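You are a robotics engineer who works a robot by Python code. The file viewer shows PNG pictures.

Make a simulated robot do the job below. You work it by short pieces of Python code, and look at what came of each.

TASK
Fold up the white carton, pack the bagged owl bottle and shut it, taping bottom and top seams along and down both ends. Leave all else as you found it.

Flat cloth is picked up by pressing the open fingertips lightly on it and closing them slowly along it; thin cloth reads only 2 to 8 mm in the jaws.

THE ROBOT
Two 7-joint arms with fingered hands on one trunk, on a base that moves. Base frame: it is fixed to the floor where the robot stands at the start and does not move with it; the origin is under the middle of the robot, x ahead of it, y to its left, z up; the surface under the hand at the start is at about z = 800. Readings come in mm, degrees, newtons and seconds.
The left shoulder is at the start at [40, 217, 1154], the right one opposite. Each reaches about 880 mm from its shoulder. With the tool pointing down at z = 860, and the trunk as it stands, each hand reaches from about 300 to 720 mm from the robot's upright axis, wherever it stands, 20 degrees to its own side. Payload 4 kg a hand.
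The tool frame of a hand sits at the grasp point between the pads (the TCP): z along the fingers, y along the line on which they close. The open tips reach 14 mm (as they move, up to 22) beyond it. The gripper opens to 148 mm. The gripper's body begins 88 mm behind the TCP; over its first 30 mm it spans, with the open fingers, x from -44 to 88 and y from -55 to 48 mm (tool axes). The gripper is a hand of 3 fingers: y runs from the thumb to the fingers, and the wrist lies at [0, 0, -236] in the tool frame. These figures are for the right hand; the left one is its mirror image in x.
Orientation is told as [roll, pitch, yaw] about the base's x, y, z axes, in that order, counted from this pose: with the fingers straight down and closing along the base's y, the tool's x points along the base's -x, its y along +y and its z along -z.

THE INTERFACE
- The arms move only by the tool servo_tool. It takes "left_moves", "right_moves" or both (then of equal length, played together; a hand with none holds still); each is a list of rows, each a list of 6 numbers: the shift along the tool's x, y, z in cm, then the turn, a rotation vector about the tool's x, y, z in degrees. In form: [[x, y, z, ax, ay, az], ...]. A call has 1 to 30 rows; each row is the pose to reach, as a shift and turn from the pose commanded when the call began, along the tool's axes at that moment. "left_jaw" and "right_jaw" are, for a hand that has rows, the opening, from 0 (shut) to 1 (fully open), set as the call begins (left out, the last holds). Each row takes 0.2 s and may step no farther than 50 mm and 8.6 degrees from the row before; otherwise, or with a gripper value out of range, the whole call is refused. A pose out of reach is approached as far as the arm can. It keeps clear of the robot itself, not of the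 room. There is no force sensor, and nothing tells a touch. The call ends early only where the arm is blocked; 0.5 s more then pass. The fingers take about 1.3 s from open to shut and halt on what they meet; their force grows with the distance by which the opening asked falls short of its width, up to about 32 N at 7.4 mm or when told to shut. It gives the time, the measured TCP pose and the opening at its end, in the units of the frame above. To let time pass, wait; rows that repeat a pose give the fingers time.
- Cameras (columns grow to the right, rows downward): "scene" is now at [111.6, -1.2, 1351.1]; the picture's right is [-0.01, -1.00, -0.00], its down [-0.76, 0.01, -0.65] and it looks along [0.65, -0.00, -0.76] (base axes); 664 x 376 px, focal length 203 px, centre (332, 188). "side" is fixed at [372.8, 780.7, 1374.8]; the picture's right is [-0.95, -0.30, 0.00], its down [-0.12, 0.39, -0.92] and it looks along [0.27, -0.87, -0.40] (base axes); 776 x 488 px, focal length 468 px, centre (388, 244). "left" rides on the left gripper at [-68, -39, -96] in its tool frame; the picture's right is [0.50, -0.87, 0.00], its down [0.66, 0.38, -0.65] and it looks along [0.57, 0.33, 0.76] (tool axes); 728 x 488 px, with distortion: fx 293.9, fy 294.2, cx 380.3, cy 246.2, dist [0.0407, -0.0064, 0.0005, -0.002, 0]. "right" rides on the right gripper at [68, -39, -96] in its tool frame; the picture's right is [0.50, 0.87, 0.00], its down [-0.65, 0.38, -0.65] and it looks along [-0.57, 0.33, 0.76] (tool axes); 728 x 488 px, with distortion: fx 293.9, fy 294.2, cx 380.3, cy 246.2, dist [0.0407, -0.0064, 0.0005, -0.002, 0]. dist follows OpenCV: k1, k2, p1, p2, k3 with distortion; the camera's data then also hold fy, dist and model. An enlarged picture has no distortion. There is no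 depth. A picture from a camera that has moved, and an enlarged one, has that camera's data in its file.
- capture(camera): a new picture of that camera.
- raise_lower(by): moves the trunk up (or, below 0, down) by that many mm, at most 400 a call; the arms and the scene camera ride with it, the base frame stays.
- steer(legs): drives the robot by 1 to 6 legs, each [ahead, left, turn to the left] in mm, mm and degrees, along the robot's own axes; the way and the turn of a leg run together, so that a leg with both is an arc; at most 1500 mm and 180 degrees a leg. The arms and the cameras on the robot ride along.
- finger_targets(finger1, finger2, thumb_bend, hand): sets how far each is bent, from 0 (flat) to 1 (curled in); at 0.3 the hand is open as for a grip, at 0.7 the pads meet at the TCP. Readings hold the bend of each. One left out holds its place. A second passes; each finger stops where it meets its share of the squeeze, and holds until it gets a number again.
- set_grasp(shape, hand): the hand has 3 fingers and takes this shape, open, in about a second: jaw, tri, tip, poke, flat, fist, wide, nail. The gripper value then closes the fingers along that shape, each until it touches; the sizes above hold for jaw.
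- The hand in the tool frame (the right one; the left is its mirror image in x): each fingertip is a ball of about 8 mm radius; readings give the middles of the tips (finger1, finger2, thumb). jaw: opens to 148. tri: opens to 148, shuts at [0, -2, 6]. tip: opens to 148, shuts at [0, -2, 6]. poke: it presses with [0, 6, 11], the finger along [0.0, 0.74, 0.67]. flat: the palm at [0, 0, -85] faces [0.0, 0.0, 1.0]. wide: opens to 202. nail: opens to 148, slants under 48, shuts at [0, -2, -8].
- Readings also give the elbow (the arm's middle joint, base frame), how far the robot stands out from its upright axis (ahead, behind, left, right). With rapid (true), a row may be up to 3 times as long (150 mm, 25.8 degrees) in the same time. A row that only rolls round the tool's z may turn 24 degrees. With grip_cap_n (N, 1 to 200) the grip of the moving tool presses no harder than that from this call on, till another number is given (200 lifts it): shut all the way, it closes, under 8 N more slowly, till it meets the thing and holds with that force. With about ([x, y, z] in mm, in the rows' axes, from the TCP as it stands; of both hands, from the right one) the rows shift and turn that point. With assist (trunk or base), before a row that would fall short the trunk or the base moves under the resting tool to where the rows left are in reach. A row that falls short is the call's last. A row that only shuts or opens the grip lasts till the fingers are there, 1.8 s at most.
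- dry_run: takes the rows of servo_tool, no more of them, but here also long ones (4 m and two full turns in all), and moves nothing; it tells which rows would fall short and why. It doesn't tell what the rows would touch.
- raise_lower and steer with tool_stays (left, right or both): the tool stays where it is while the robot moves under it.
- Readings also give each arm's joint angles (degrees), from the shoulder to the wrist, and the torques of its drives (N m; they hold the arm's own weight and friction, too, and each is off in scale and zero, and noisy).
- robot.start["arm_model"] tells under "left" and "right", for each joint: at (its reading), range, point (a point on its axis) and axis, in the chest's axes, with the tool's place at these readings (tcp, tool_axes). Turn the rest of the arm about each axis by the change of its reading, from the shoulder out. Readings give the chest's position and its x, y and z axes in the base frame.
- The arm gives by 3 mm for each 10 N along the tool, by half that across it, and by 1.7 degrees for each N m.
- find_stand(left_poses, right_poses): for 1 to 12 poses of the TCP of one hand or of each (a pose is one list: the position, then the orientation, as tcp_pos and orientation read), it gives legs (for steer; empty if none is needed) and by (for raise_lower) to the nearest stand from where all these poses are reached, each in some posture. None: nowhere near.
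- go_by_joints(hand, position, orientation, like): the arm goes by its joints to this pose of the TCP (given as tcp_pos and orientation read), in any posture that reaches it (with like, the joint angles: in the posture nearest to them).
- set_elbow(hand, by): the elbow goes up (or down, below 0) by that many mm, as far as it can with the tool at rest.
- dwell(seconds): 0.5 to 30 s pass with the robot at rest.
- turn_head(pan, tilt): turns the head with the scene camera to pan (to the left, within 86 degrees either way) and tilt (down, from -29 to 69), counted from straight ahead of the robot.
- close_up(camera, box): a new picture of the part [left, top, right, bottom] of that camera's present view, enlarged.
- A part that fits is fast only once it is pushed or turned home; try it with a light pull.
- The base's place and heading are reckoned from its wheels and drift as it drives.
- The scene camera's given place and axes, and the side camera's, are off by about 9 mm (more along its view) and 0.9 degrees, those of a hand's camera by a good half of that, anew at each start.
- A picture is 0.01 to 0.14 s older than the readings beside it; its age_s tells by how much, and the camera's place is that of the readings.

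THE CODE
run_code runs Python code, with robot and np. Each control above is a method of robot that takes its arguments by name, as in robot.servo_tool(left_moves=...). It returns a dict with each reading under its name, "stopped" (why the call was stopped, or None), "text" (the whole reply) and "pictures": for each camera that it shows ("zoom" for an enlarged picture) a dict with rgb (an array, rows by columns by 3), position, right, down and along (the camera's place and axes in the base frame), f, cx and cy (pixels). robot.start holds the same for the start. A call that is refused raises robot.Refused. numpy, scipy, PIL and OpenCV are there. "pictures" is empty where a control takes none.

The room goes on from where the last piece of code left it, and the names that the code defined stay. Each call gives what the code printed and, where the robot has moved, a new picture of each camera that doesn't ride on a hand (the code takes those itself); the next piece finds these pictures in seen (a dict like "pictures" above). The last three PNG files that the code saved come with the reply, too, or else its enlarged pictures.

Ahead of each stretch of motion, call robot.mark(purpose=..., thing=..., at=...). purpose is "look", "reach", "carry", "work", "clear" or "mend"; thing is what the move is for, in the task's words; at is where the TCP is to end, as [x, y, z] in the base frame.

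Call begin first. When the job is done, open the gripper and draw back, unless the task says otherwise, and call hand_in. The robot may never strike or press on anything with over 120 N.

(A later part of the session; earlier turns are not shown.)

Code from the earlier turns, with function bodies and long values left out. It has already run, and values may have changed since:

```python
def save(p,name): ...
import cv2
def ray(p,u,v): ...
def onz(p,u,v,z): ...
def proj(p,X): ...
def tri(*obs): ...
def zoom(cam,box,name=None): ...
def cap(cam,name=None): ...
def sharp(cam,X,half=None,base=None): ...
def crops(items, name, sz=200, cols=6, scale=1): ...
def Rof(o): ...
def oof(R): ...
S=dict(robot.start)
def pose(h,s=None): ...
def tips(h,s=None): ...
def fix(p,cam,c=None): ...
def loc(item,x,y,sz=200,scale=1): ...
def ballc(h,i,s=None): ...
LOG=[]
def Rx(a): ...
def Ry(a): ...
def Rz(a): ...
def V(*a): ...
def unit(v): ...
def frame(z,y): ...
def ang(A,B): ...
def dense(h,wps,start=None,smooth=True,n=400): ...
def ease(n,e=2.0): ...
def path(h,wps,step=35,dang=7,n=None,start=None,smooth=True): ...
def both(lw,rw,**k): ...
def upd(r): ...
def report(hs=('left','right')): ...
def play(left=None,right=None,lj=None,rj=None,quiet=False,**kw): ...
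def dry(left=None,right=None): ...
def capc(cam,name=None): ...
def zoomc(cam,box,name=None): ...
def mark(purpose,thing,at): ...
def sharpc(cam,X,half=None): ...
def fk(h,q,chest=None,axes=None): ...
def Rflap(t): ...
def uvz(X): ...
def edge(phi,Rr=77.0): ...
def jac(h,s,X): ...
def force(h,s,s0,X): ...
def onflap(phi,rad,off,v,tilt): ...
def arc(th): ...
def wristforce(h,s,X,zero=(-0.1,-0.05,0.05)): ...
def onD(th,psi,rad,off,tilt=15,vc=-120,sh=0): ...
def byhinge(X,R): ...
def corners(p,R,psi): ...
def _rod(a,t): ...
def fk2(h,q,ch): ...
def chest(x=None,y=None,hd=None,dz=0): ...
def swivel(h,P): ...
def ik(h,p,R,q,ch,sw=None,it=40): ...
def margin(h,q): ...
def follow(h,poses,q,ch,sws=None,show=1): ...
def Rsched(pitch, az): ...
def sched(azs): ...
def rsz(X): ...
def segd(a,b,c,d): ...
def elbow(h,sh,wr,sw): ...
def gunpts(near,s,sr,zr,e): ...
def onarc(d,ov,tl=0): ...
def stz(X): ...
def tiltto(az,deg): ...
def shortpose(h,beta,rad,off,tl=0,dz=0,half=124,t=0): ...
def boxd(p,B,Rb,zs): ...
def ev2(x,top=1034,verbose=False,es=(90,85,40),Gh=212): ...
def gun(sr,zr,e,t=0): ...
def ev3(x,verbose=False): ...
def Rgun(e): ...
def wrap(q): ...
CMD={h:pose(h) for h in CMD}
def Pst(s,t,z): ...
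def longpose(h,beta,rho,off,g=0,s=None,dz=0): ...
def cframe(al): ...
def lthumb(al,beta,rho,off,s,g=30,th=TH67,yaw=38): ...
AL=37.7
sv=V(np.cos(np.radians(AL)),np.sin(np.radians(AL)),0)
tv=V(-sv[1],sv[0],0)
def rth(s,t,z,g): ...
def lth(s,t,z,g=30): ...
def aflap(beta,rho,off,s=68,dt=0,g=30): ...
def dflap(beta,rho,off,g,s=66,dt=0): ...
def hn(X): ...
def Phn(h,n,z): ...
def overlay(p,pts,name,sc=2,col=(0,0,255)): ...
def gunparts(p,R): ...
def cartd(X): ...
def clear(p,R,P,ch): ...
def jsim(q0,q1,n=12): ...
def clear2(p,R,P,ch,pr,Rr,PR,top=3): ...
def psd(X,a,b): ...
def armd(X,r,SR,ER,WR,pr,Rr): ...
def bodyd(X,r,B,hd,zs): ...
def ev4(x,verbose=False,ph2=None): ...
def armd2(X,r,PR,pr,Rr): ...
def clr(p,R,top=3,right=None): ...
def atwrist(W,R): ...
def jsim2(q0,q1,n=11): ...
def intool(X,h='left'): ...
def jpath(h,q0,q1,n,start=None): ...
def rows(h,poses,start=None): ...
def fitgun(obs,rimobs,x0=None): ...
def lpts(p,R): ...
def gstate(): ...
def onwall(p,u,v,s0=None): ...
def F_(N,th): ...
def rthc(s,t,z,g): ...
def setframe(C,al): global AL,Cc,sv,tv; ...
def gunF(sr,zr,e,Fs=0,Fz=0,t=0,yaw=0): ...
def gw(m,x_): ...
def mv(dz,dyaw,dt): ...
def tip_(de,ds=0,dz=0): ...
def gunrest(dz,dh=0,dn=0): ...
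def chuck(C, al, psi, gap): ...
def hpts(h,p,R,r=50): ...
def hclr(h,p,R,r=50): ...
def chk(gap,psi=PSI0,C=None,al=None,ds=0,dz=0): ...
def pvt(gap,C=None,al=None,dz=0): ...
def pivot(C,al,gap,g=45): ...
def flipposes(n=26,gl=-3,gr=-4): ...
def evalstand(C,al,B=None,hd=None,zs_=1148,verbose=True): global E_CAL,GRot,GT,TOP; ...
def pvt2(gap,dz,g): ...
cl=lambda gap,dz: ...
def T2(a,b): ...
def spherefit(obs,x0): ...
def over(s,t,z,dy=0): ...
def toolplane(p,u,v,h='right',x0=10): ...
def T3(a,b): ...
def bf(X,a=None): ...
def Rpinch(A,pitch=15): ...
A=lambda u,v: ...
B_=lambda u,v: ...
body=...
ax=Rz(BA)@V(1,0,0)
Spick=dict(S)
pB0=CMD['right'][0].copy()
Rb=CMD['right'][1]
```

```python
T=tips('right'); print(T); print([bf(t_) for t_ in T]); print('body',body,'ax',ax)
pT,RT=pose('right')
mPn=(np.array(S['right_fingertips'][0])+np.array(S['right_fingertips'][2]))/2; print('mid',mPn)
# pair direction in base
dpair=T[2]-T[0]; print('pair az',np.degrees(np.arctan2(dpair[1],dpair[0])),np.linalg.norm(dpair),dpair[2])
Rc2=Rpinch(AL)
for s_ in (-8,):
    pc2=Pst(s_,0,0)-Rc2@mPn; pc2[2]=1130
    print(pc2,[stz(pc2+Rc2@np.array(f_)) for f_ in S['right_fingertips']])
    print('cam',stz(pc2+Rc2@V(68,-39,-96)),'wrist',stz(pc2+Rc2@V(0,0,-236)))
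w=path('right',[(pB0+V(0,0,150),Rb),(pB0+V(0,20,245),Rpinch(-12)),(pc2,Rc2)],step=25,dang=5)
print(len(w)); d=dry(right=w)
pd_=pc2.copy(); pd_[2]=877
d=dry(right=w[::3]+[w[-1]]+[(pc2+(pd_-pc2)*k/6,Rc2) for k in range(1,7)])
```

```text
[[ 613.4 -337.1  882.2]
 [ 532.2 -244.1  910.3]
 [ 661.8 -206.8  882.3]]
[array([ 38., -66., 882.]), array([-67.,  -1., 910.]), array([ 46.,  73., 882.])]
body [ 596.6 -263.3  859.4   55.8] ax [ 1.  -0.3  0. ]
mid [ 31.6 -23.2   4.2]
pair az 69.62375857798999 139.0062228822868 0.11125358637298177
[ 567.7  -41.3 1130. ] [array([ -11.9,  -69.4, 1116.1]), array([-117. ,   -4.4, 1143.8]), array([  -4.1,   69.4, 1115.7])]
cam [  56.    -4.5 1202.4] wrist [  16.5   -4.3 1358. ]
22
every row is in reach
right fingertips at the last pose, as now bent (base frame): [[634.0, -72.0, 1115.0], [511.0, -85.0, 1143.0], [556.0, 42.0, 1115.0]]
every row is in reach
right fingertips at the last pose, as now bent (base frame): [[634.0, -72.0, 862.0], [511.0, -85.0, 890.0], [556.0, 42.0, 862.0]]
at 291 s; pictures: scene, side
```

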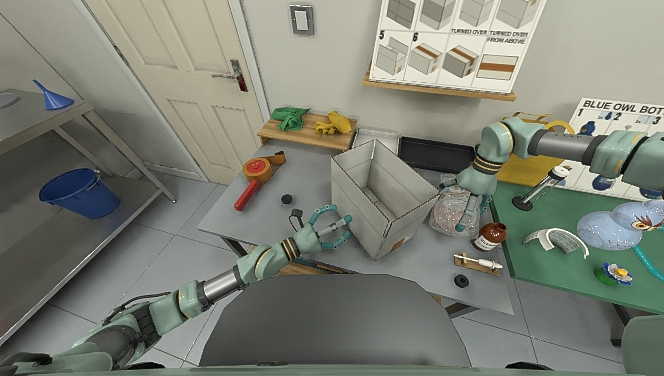

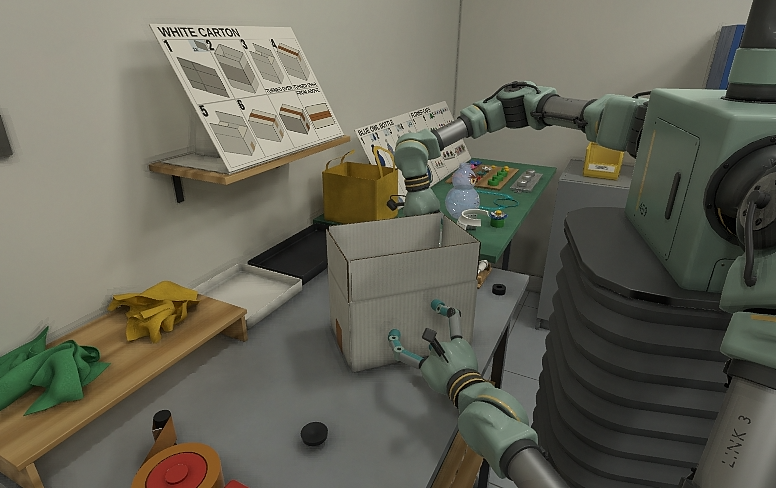

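```python
pc2=Pst(-5,0,0)-Rc2@mPn; pc2[2]=1128
w=path('right',[(pB0+V(0,0,150),Rb),(pB0+V(0,15,245),Rpinch(-13)),(pc2,Rc2)],step=26,dang=5)
print(len(w))
play(right=w)
r2=capc('right','r2.png')
zA=zoomc('side',[290,90,530,290],'zA.png'); zB=zoomc('scene',[300,60,500,260],'zB.png')
print(S['right_bend'],[stz(t_) for t_ in tips('right')])
```

```text
22
right tcp [ 570.8  -38.2 1128.3] err [0.7 1.2 0.3] rot err [ 0.1 -0.  -0.3] gap 122.4 J [119, 26, -110, 93, -96, 117, -69] elbow [ 485. -246. 1383.]
[0.35, 0.34, 0.32] [array([  -7.9,  -69. , 1114.3]), array([-112.7,   -3.6, 1142. ]), array([   0.6,   69.7, 1114.2])]
at 296 s; pictures: scene, side, r2.png, zA.png, zB.png
```

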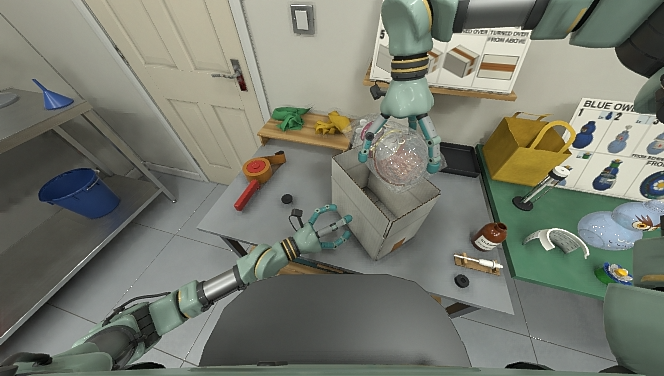

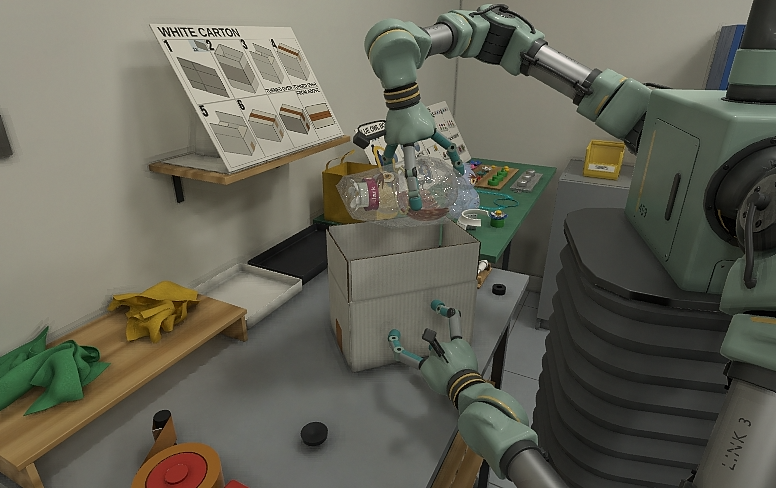

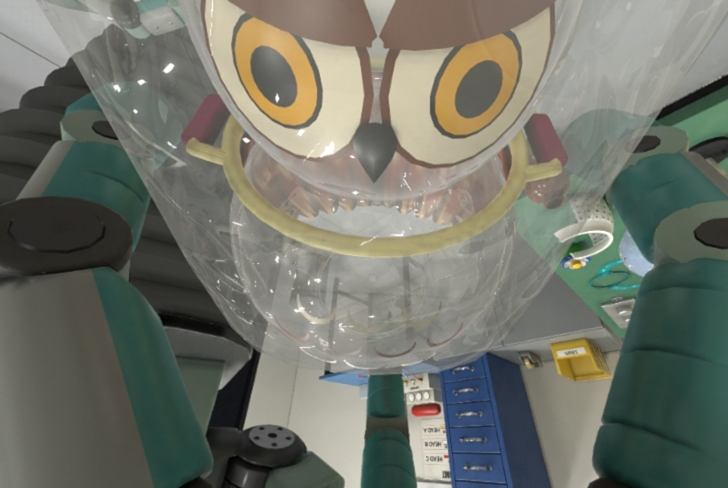

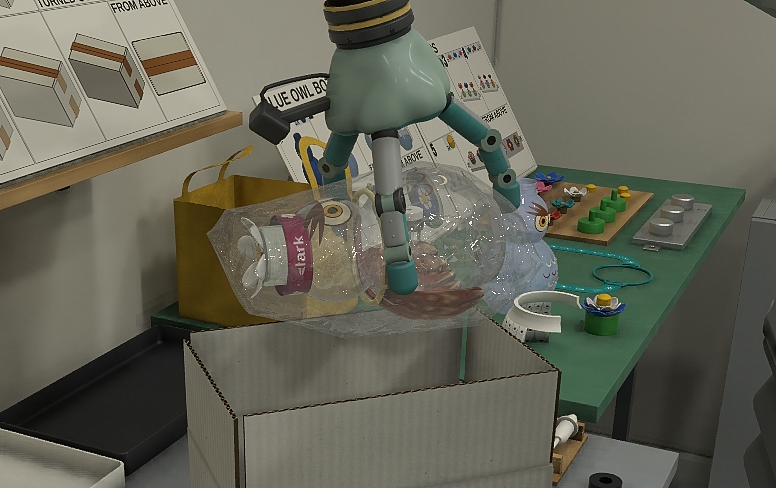

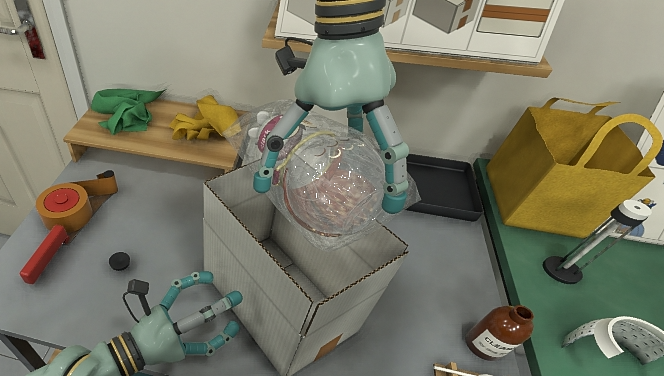

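```python
zA1=zoomc('side',[315,140,415,270],'zA1.png'); zA2=zoomc('side',[400,140,500,270],'zA2.png'); zB1=zoomc('scene',[325,100,455,230],'zB1.png')
for p_ in (zA1,zA2,zB1): print(p_['rgb'].shape)
```

```text
(488, 776, 3)
(488, 776, 3)
(376, 664, 3)
at 296 s; pictures: zA1.png, zA2.png, zB1.png
```

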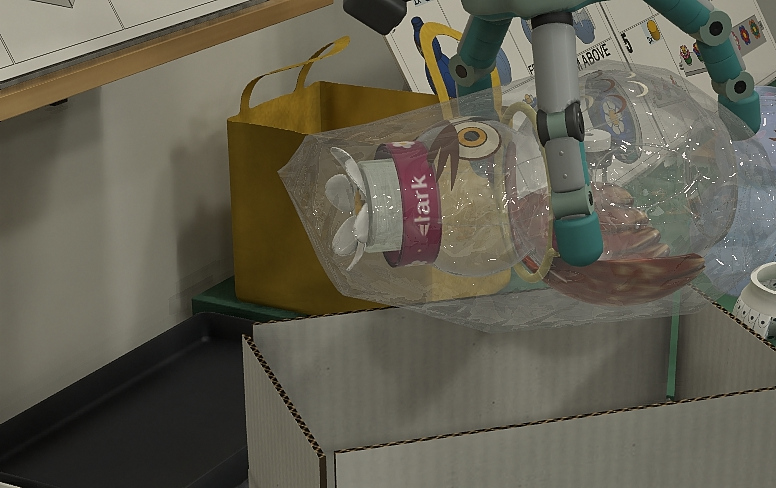

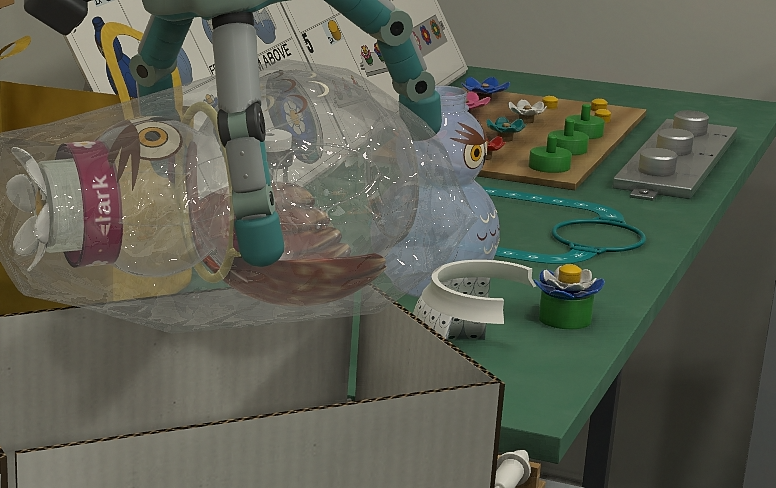

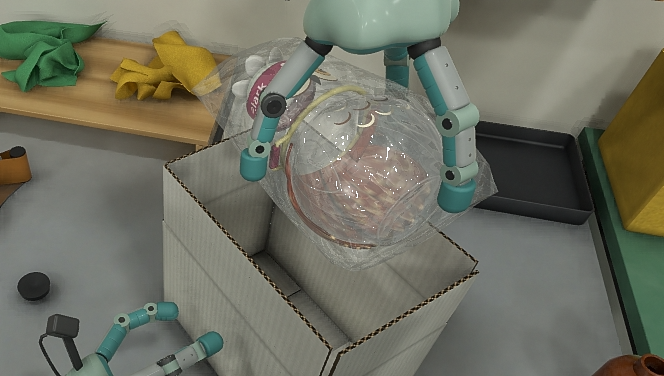

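```python
def T_(*o):
    X,e=tri(*o); print(np.round(stz(X),1),e); return X
print('A far'); T_((zA1,335,453),(zB1,165,166))
print('A near'); T_((zA2,500,383),(zB1,330,350))
print('D near'); T_((zA2,366,280),(zB1,478,262))
print('bag head A'); T_((zA1,340,293),(zB1,193,88))
print('thumb'); T_((zA1,579,247),(zB1,253,170))
print('f2'); T_((zA2,424,120),(zB1,457,198))
for (u,v) in [(278,172),(340,293)]:
    print([np.round(stz(onz(zA1,u,v,z_))) .tolist() for z_ in (1100,1110,1120,1130)])
for (u,v) in [(497,190),(355,270),(193,88)]:
    print([np.round(stz(onz(zB1,u,v,z_))) .tolist() for z_ in (1100,1110,1120,1130)])
print('D far', stz(onz(zA1,253,324,1033)), stz(onz(zA1,245,336,1026)))
zC1=zoomc('side',[440,170,500,240],'zC1.png'); zC2=zoomc('scene',[375,140,445,200],'zC2.png')
```

```text
A far
[ 121.2   79.8 1032.5] [0.1, 0.1]
A near
[-121.9   81.8 1032.4] [0.3, 0.3]
D near
[-124.6  -77.4 1032.6] [4.3, 4.3]
bag head A
[ 114.5   55.9 1106.9] [8.5, 8.5]
thumb
[   2.8   71.6 1113.1] [0.1, 0.1]
f2
[-116.2   -3.  1142.7] [1.0, 1.0]
[[94.0, -125.0, 1100.0], [101.0, -93.0, 1110.0], [109.0, -61.0, 1120.0], [116.0, -29.0, 1130.0]]
[[111.0, 60.0, 1100.0], [118.0, 85.0, 1110.0], [125.0, 110.0, 1120.0], [132.0, 136.0, 1130.0]]
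[[-104.0, -86.0, 1100.0], [-108.0, -74.0, 1110.0], [-113.0, -61.0, 1120.0], [-118.0, -49.0, 1130.0]]
[[-106.0, 63.0, 1100.0], [-110.0, 71.0, 1110.0], [-115.0, 79.0, 1120.0], [-120.0, 86.0, 1130.0]]
[[135.0, 41.0, 1100.0], [122.0, 49.0, 1110.0], [110.0, 57.0, 1120.0], [98.0, 66.0, 1130.0]]
D far [ 120.7  -81.  1033. ] [ 124.8  -83.  1026. ]
at 296 s; pictures: zC1.png, zC2.png
```

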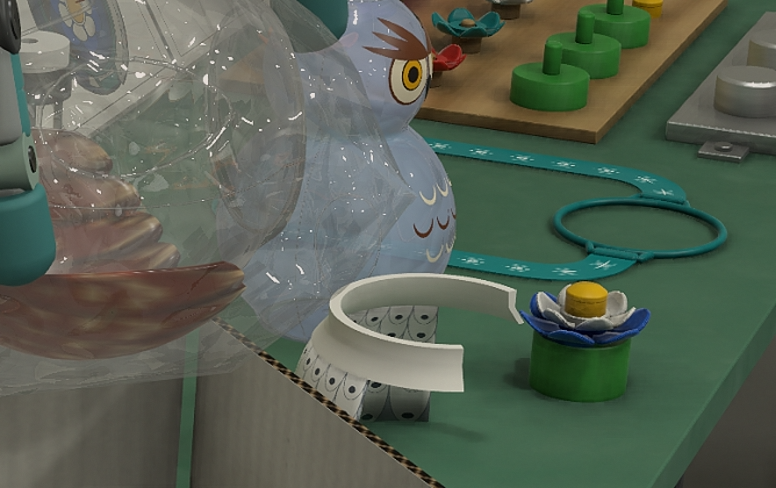

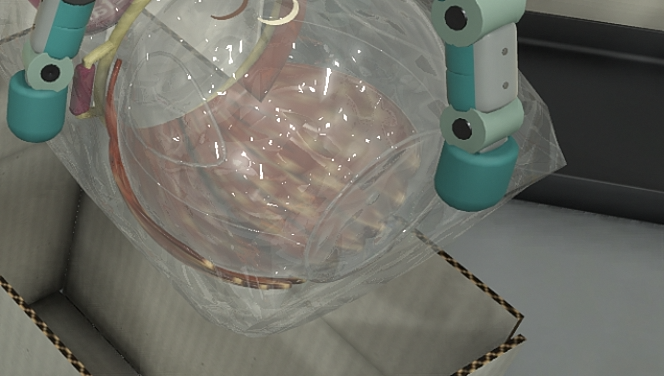

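```python
pc3=pc2+2*sv-1.5*tv; pc3[2]=1052
Sair=dict(S)
play(right=path('right',[(pc3+V(0,0,40),Rc2),(pc3,Rc2)],step=15))
print(S['right_bend'],[stz(t_) for t_ in tips('right')])
zA1=zoomc('side',[315,160,495,300],'zA1.png'); zB1=zoomc('scene',[325,120,455,230],'zB1.png'); r3=capc('right','r3.png')
print(force('right',S,Sair,pose('right')[0]))
```

```text
right tcp [ 573.9  -37.7 1052. ] err [1.3 1.7 0. ] rot err [ 0.1  0.1 -0.3] gap 122.4 J [110, 27, -111, 97, -100, 109, -62] elbow [ 501. -253. 1335.]
[0.35, 0.34, 0.32] [array([  -5.2,  -70.5, 1037.9]), array([-109.9,   -5.1, 1065.8]), array([   3.3,   68.3, 1037.9])]
(array([ 0.3, -1. , -0.2]), [0.41, -0.32, 0.22, 1.03, -0.16, -0.01, 0.12])
at 298 s; pictures: scene, side, zA1.png, zB1.png, r3.png
```

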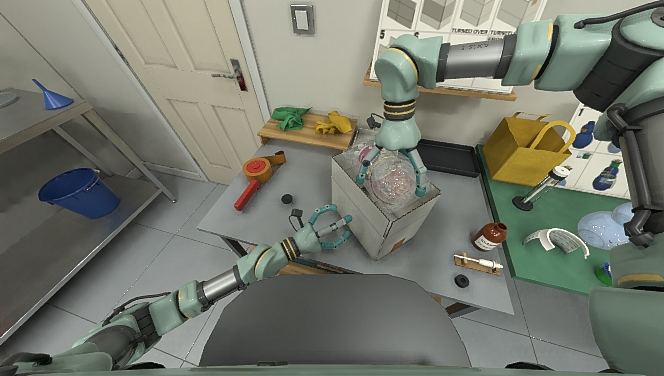

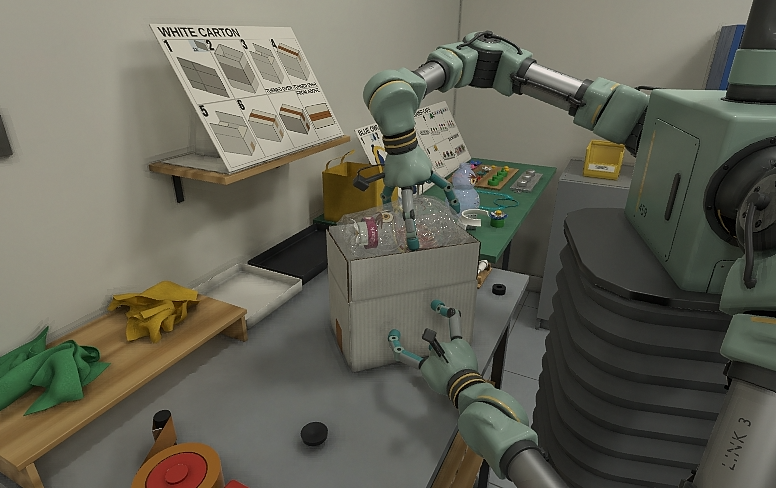

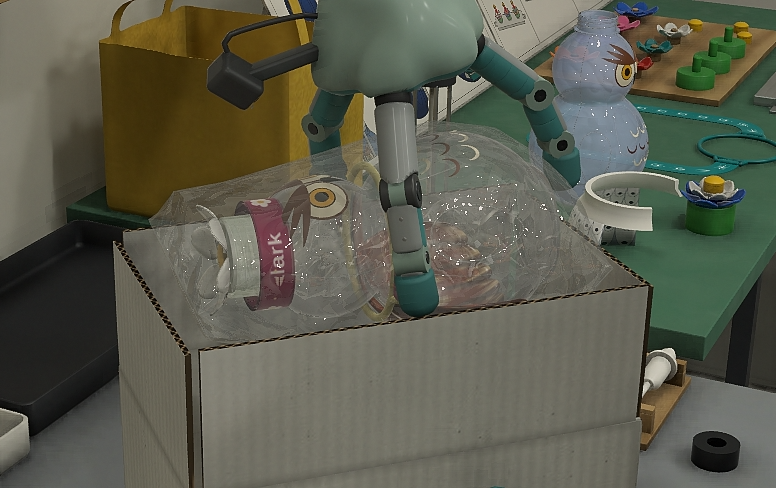

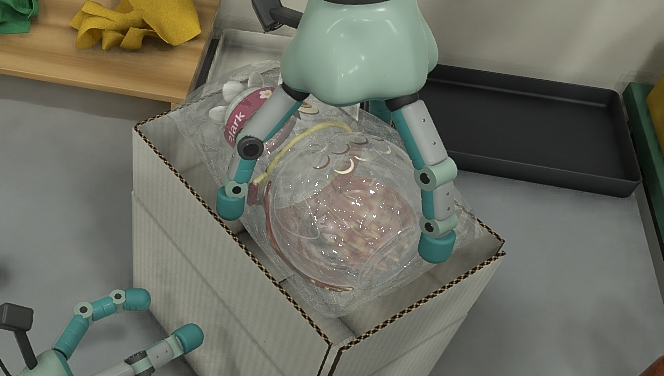

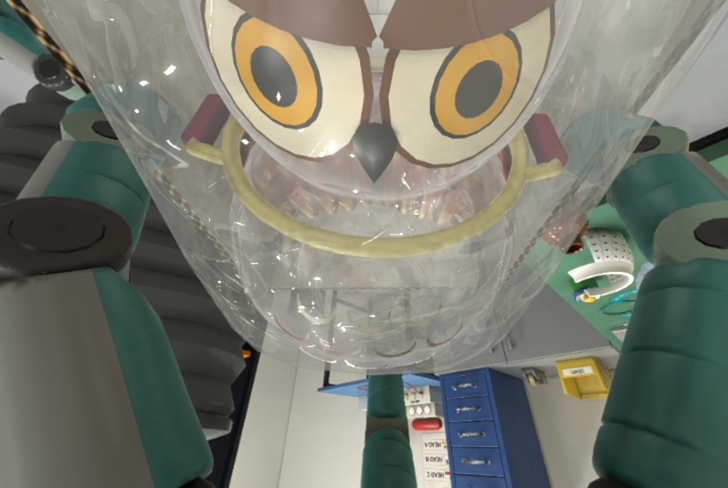

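```python
zR1=zoomc('right',[0,0,260,260],'zR1.png'); zR2=zoomc('right',[468,0,728,300],'zR2.png')
for (u,v) in [(20,5),(75,75),(165,180),(570,200),(520,262),(710,30)]:
    print((u,v),np.round(stz(onz(r3,u,v,1033)),1))
print(stz(onz(r3,270,289,1026)),stz(onz(r3,480,286,1026)))
```

```text
(20, 5) [  28.6   78.7 1033. ]
(75, 75) [  13.5   79.5 1033. ]
(165, 180) [ -24.4   78.8 1033. ]
(570, 200) [ -35.4  -82.1 1033. ]
(520, 262) [ -85.1  -81.  1033. ]
(710, 30) [  24.   -83.7 1033. ]
[-133.1   74.6 1026. ] [-128.9  -72.4 1026. ]
at 298 s; pictures: zR1.png, zR2.png
```

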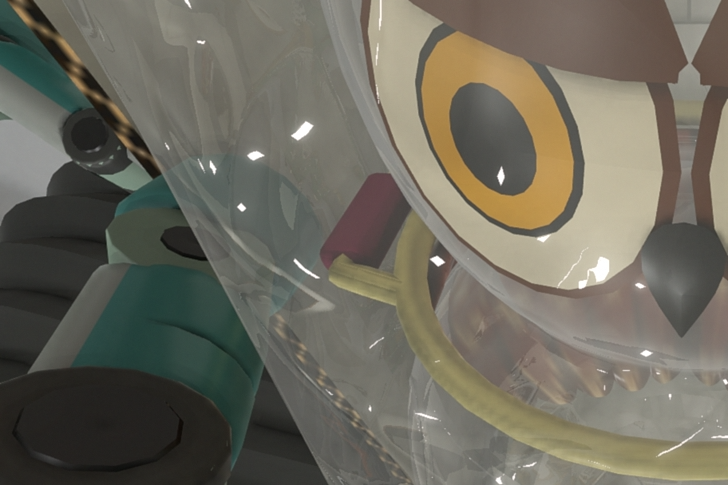

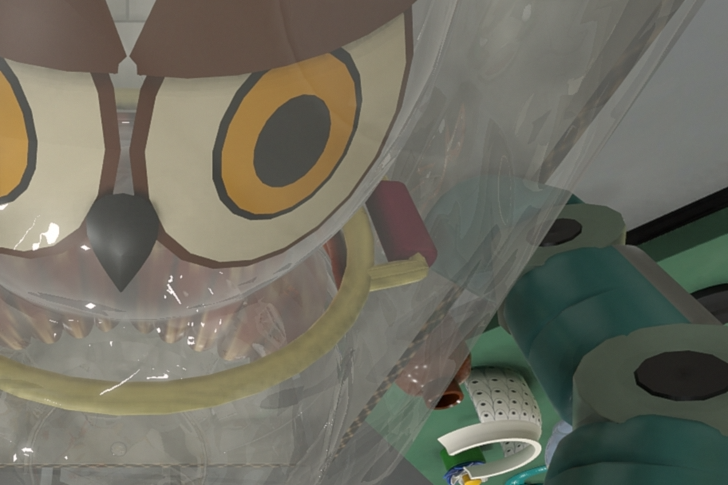

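```python
Sair=dict(S)
for z_ in (985,930):
    p_=pc3.copy(); p_[2]=z_
    play(right=path('right',[(p_,Rc2)],step=11))
    F_=force('right',S,Sair,pose('right')[0]); print(F_,S['right_bend'],[np.round(stz(t_)) for t_ in tips('right')])
    if abs(pose('right')[0][2]-z_)>3 or F_[0][2]>6: break
zA1=zoomc('side',[300,160,510,380],'zA1.png'); zB1=zoomc('scene',[315,120,465,270],'zB1.png'); r3=capc('right','r3.png')
```

```text
right tcp [573.5 -39.8 983.5] err [ 0.9 -0.4 -1.5] rot err [ 0.1 -0.  -0.3] gap 122.5 J [103, 27, -112, 97, -103, 102, -57] elbow [ 515. -253. 1294.]
(array([ 0.2,  0.5, -0.3]), [0.03, 0.38, 0.03, 0.09, 0.02, -0.04, -0.06]) [0.35, 0.34, 0.32] [array([ -7., -70., 970.]), array([-112.,   -6.,  997.]), array([  2.,  67., 969.])]
right tcp [573.9 -38.8 928.7] err [ 1.3  0.6 -1.3] rot err [ 0.1 -0.  -0.3] gap 122.5 J [97, 26, -114, 96, -106, 97, -55] elbow [ 519. -246. 1256.]
(array([ 0.1,  0.7, -0.3]), [0.23, 0.53, -0.05, 0.49, -0.01, -0.07, -0.0]) [0.35, 0.34, 0.32] [array([ -6., -70., 915.]), array([-111.,   -6.,  942.]), array([  3.,  67., 915.])]
at 302 s; pictures: scene, side, zA1.png, zB1.png, r3.png
```

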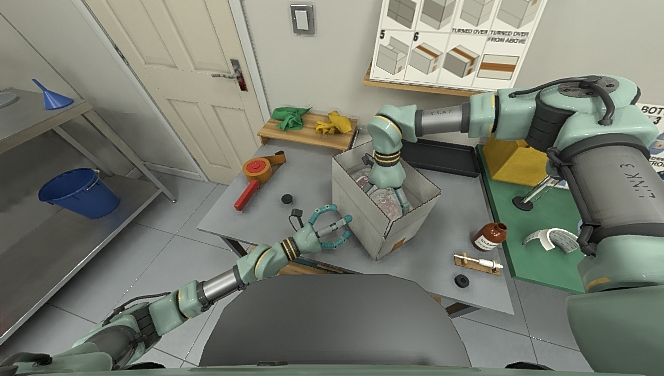

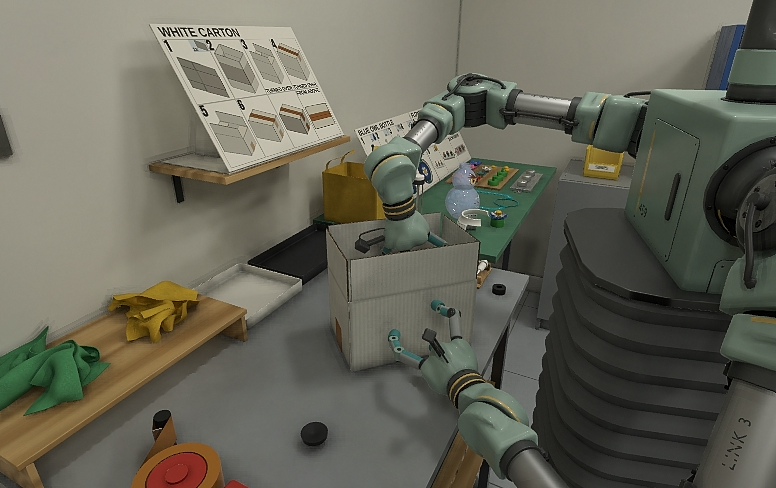

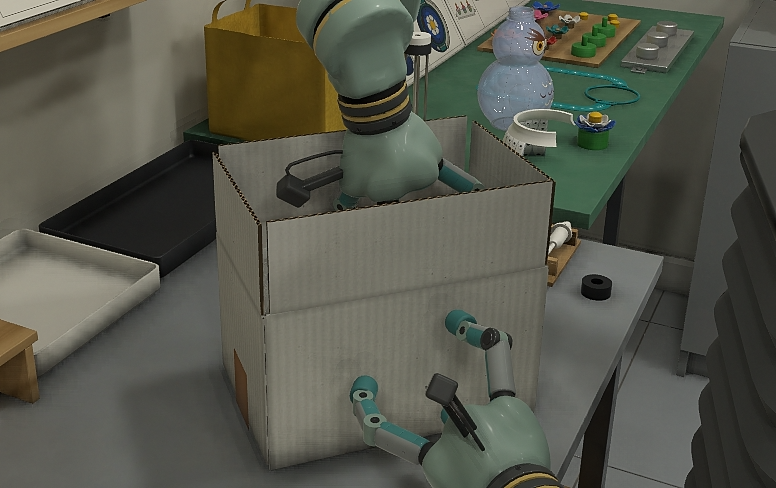

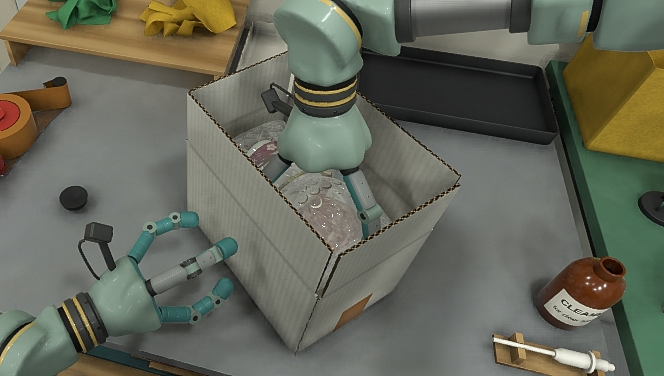

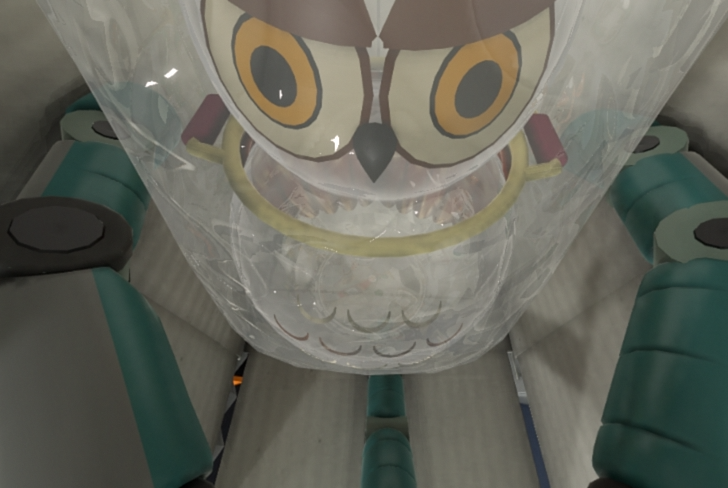

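```python
Sair=dict(S)
p_=pc3.copy(); p_[2]=877
play(right=path('right',[(p_,Rc2)],step=10))
print(force('right',S,Sair,pose('right')[0]),S['right_bend'],[np.round(stz(t_)) for t_ in tips('right')])
r4=capc('right','r4.png'); zB1=zoomc('scene',[315,120,465,270],'zB1.png')
```

```text
right tcp [573.5 -38.6 877.1] err [0.9 0.8 0.1] rot err [ 0.2 -0.  -0.3] gap 122.5 J [91, 25, -115, 93, -109, 93, -53] elbow [ 521. -239. 1223.]
(array([1. , 0. , 2.5]), [0.11, 0.46, -0.0, 0.35, -0.01, -0.05, -0.12]) [0.35, 0.34, 0.32] [array([ -6., -69., 864.]), array([-112.,   -5.,  892.]), array([  3.,  68., 863.])]
at 305 s; pictures: scene, side, r4.png, zB1.png
```

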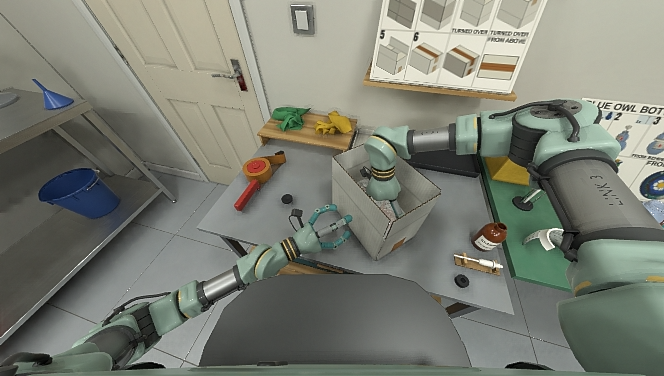

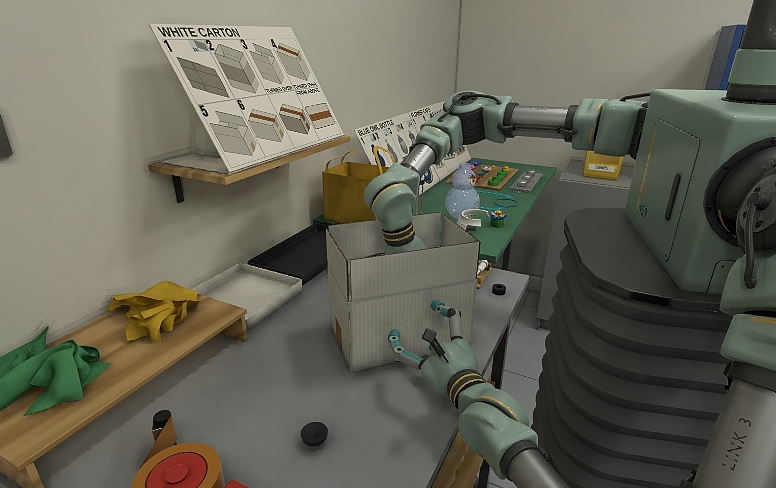

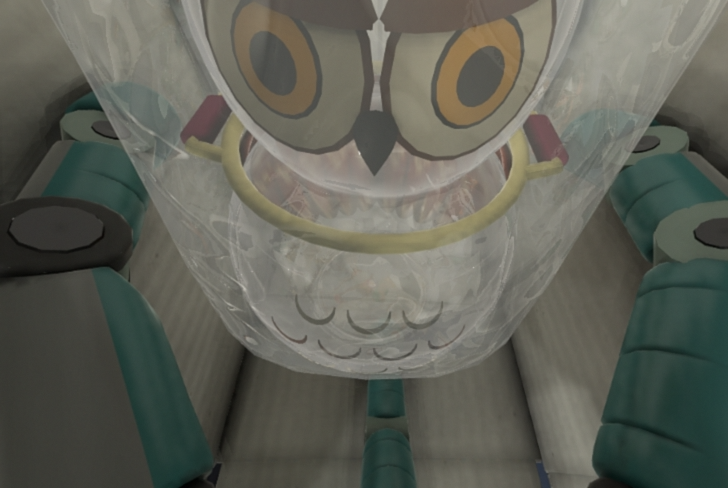

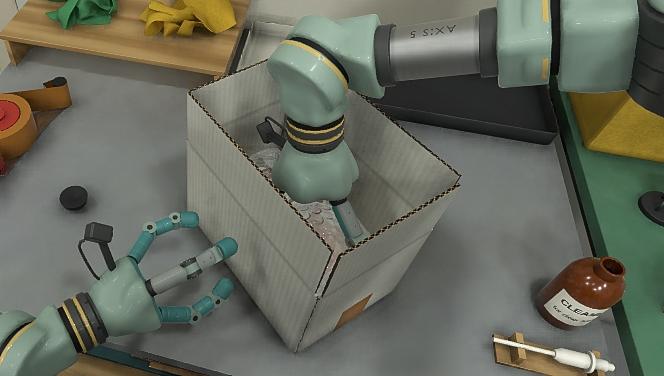

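```python
for L_ in LOG[-22:]:
    f_=np.array(L_['right_fingertips']); print(round(L_['time'],1) if 'time' in L_ else '',L_['right_shape'],L_['right_bend'],np.round(np.hypot(f_[:,0],f_[:,1]),1),f_[:,2])
print([k for k in S if not k.startswith(('left','right'))])
```

```text
jaw [0.3, 0.3, 0.3] [82.6 81.7 81.9] [5.7 5.5 5.7]
 wide [0.05, 0.04, 0.0] [109.7 109.6 108.7] [-10.8 -10.9 -13. ]
 wide [0.14, 0.14, 0.09] [100.1 101.6 102.4] [-6.7 -7.1 -7.2]
 wide [0.14, 0.14, 0.09] [100.1 101.6 102.4] [-6.7 -7.1 -7.2]
 wide [0.32, 0.31, 0.17] [77.6 80.6 93.2] [ 6.2  5.2 -1. ]
 wide [0.45, 0.44, 0.32] [53.2 55.9 91.8] [ 6.   5.2 -0.1]
 wide [0.09, 0.09, 0.05] [106.  104.4 104.1] [ -9.   -8.9 -10.5]
 wide [0.1, 0.1, 0.04] [105.6 104.9 104.1] [ -8.6  -8.9 -10.5]
 wide [0.1, 0.1, 0.04] [105.6 104.9 104.1] [ -8.6  -8.9 -10.5]
 wide [0.26, 0.25, 0.12] [86.5 87.4 96.5] [ 2.9  3.5 -3.9]
 wide [0.34, 0.39, 0.31] [75.1 64.6 90.1] [ 7.  11.1  1.7]
 wide [0.39, 0.42, 0.32] [66.3 58.5 89.6] [ 8.3 11.2  1.3]
 wide [0.13, 0.14, 0.09] [101.2 100.1 101.4] [-6.2 -6.7 -7.6]
 wide [0.13, 0.14, 0.09] [101.2 100.1 101.4] [-6.2 -6.7 -7.6]
 wide [0.13, 0.14, 0.09] [101.2 100.1 101.4] [-6.2 -6.7 -7.6]
 fingers [0.36, 0.34, 0.32] [71.8 75.  86.1] [5.  5.9 2. ]
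 fingers [0.35, 0.34, 0.32] [74.  73.5 85.2] [5.  5.4 3.3]
 fingers [0.35, 0.34, 0.32] [74.  73.5 85.2] [5.  5.4 3.3]
 fingers [0.35, 0.34, 0.32] [74.  73.5 85.2] [5.  5.4 3.3]
 fingers [0.35, 0.34, 0.32] [72.1 73.5 85.2] [4.4 5.4 3.3]
 fingers [0.35, 0.34, 0.32] [72.1 73.5 85.2] [4.4 5.4 3.3]
 fingers [0.35, 0.34, 0.32] [72.1 74.7 85.2] [4.4 4.6 3.3]
['stopped', 'text', 't', 'trunk travel left (down, up)', 'robot x, y, heading', 'stands out', 'chest position', 'chest axes', 'head pan, tilt', 'pictures', 'arm_model']
at 305 s; pictures: none, as the robot has not moved
```

```python
mark('clear','bagged owl bottle',pc3+V(0,0,40))
r_=robot.finger_targets(finger1=.335,thumb_bend=.26,hand='right'); upd(r_)
f_=np.array(S['right_fingertips']); print(S['right_bend'],np.round(np.hypot(f_[:,0],f_[:,1]),1),f_[:,2]); T=tips('right'); print([np.round(stz(t_),1) for t_ in T],np.linalg.norm(T[0]-T[2]))
r5=capc('right','r5.png')
```

```text
[0.34, 0.34, 0.31] [75.2 73.8 88.3] [6.4 6.6 2.7]
[array([ -4.2, -71.8, 861.1]), array([-111.3,   -6.4,  889.1]), array([  3.8,  70.2, 862.5])] 142.18445765975974
at 305 s; pictures: scene, side, r5.png
```

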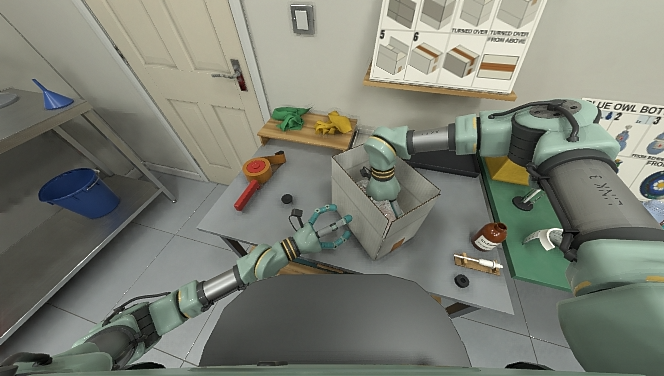

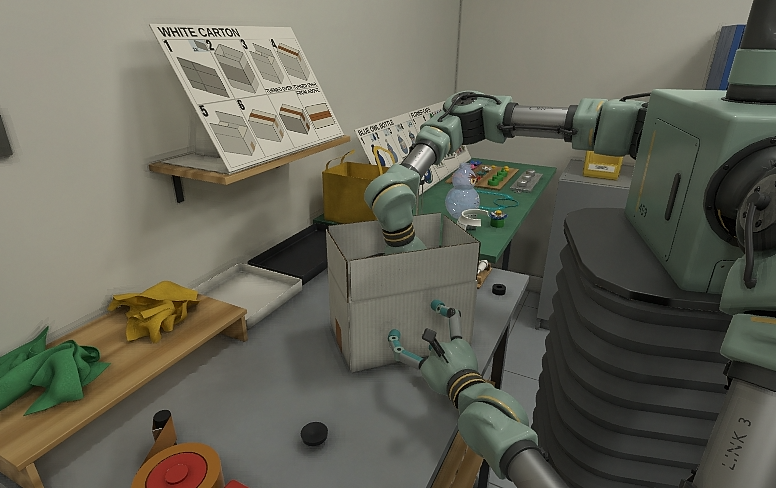

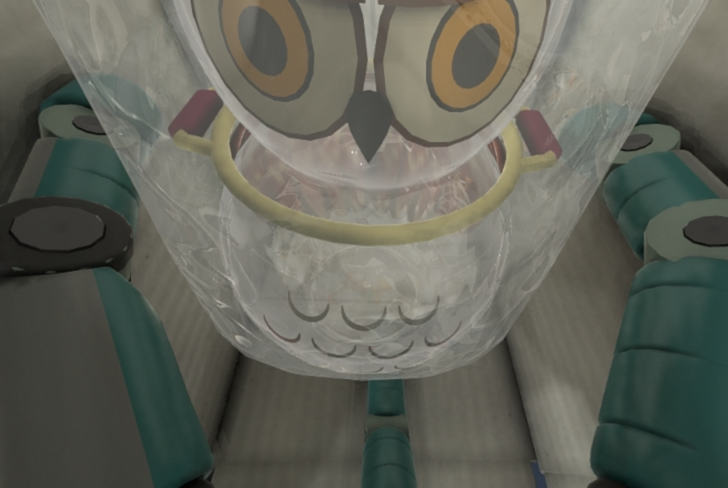

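```python
Sdn=dict(S); zA0=zoomc('side',[300,160,510,380],'zA0.png')
p_=pc3.copy(); p_[2]=897
play(right=path('right',[(p_,Rc2)],step=7))
print(force('right',S,Sdn,pose('right')[0]),S['right_bend'],[np.round(stz(t_)) for t_ in tips('right')])
r6=capc('right','r6.png'); zA1=zoomc('side',[300,160,510,380],'zA1.png')
```

```text
right tcp [572.9 -39.9 895.2] err [ 0.3 -0.5 -1.8] rot err [ 0.1  0.1 -0.3] gap 126.9 J [93, 25, -114, 94, -108, 94, -54] elbow [ 521. -243. 1236.]
(array([-1. ,  1.7, -4.7]), [0.17, -0.26, -0.22, -0.03, 0.01, -0.0, 0.03]) [0.35, 0.34, 0.31] [array([ -6., -71., 881.]), array([-113.,   -7.,  908.]), array([  2.,  70., 881.])]
at 307 s; pictures: scene, side, zA0.png, r6.png, zA1.png
```

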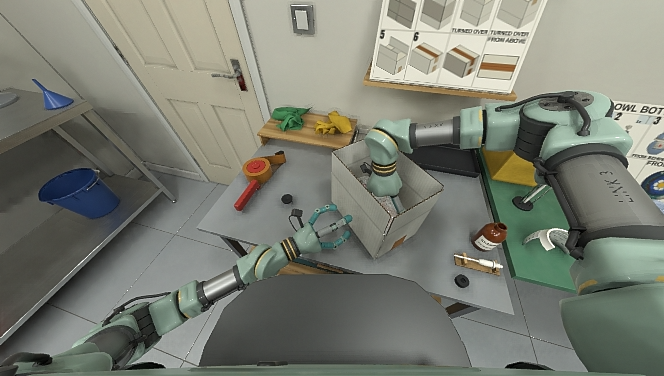

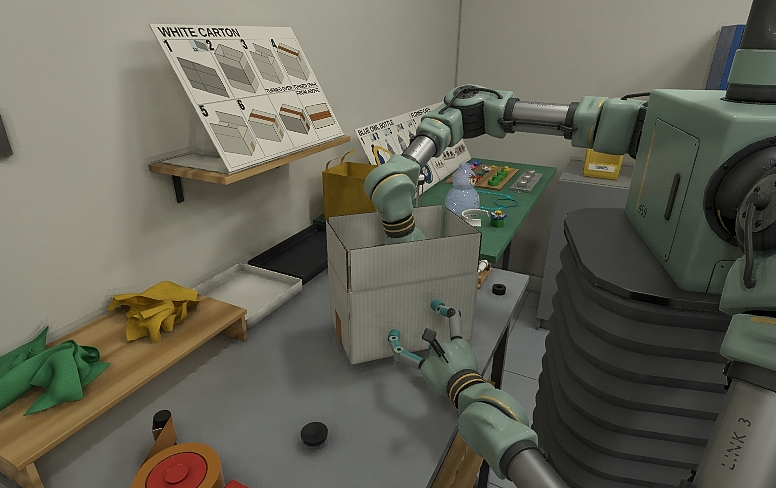

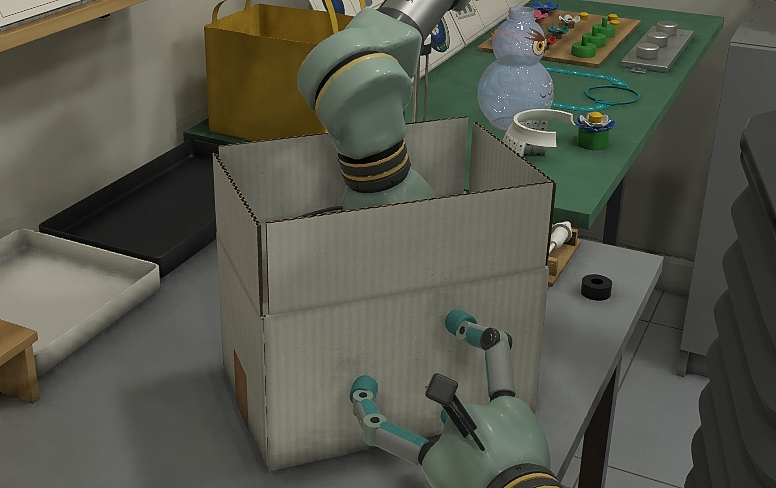

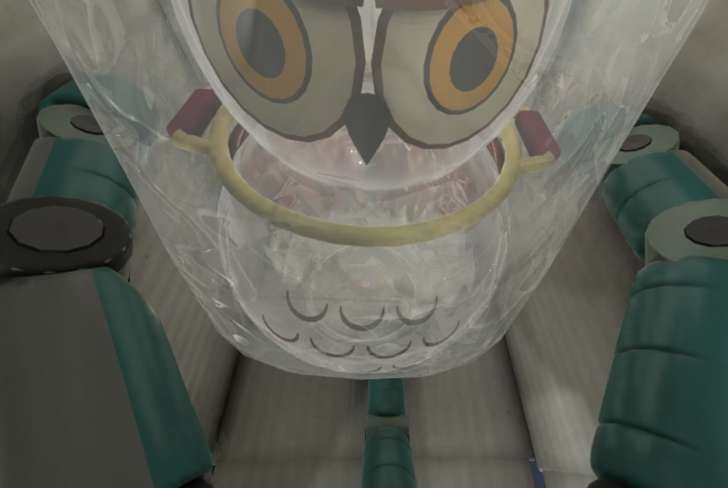

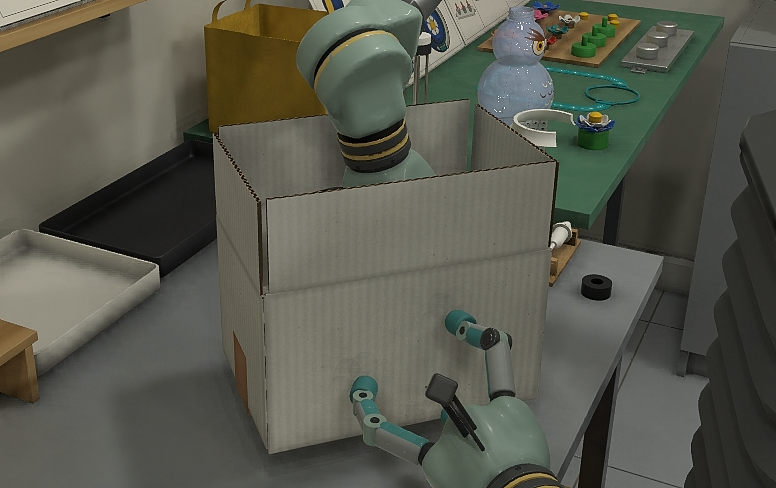

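```python
mark('mend','white carton',pc3*V(1,1,0)+V(0,0,880))
def cornerz(name=None):
    z_=zoomc('side',[320,230,400,310],name); return z_
def shift(a,b,box):
    A_=cv2.cvtColor(a['rgb'],cv2.COLOR_RGB2GRAY).astype(np.float32); B_=cv2.cvtColor(b['rgb'],cv2.COLOR_RGB2GRAY).astype(np.float32)
    l,t,r,bb=box; m=cv2.matchTemplate(B_,A_[t:bb,l:r],cv2.TM_CCOEFF_NORMED); _,mx,_,loc=cv2.minMaxLoc(m); return loc[0]-l,loc[1]-t,round(mx,2)
p_=pc3.copy(); p_[2]=880.5
play(right=path('right',[(p_,Rc2)],step=7))
zA2=zoomc('side',[300,160,510,380]); r7=capc('right')
print('carton',shift(zA0,zA2,(235,200,300,330)),'bottle',shift(r5,r7,(300,60,450,180)))
r_=robot.finger_targets(thumb_bend=.28,hand='right'); upd(r_)
f_=np.array(S['right_fingertips']); T=tips('right'); print(S['right_bend'],np.round(np.hypot(f_[:,0],f_[:,1]),1),np.linalg.norm(T[0]-T[2]))
zA3=zoomc('side',[300,160,510,380],'zA3.png'); r8=capc('right','r8.png')
print('carton',shift(zA0,zA3,(235,200,300,330)),'bottle',shift(r5,r8,(300,60,450,180)))
```

```text
right tcp [574.  -37.2 880.3] err [ 1.4  2.2 -0.2] rot err [ 0.   0.1 -0.3] gap 126.9 J [92, 25, -115, 93, -109, 93, -53] elbow [ 526. -239. 1224.]
carton (0, -5, 0.95) bottle (-2, 2, 0.97)
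[0.35, 0.34, 0.29] [72.  75.6 90.8] 141.57630451456203
carton (2, -8, 0.79) bottle (-6, 10, 0.9)
at 309 s; pictures: scene, side, zA3.png, r8.png
```

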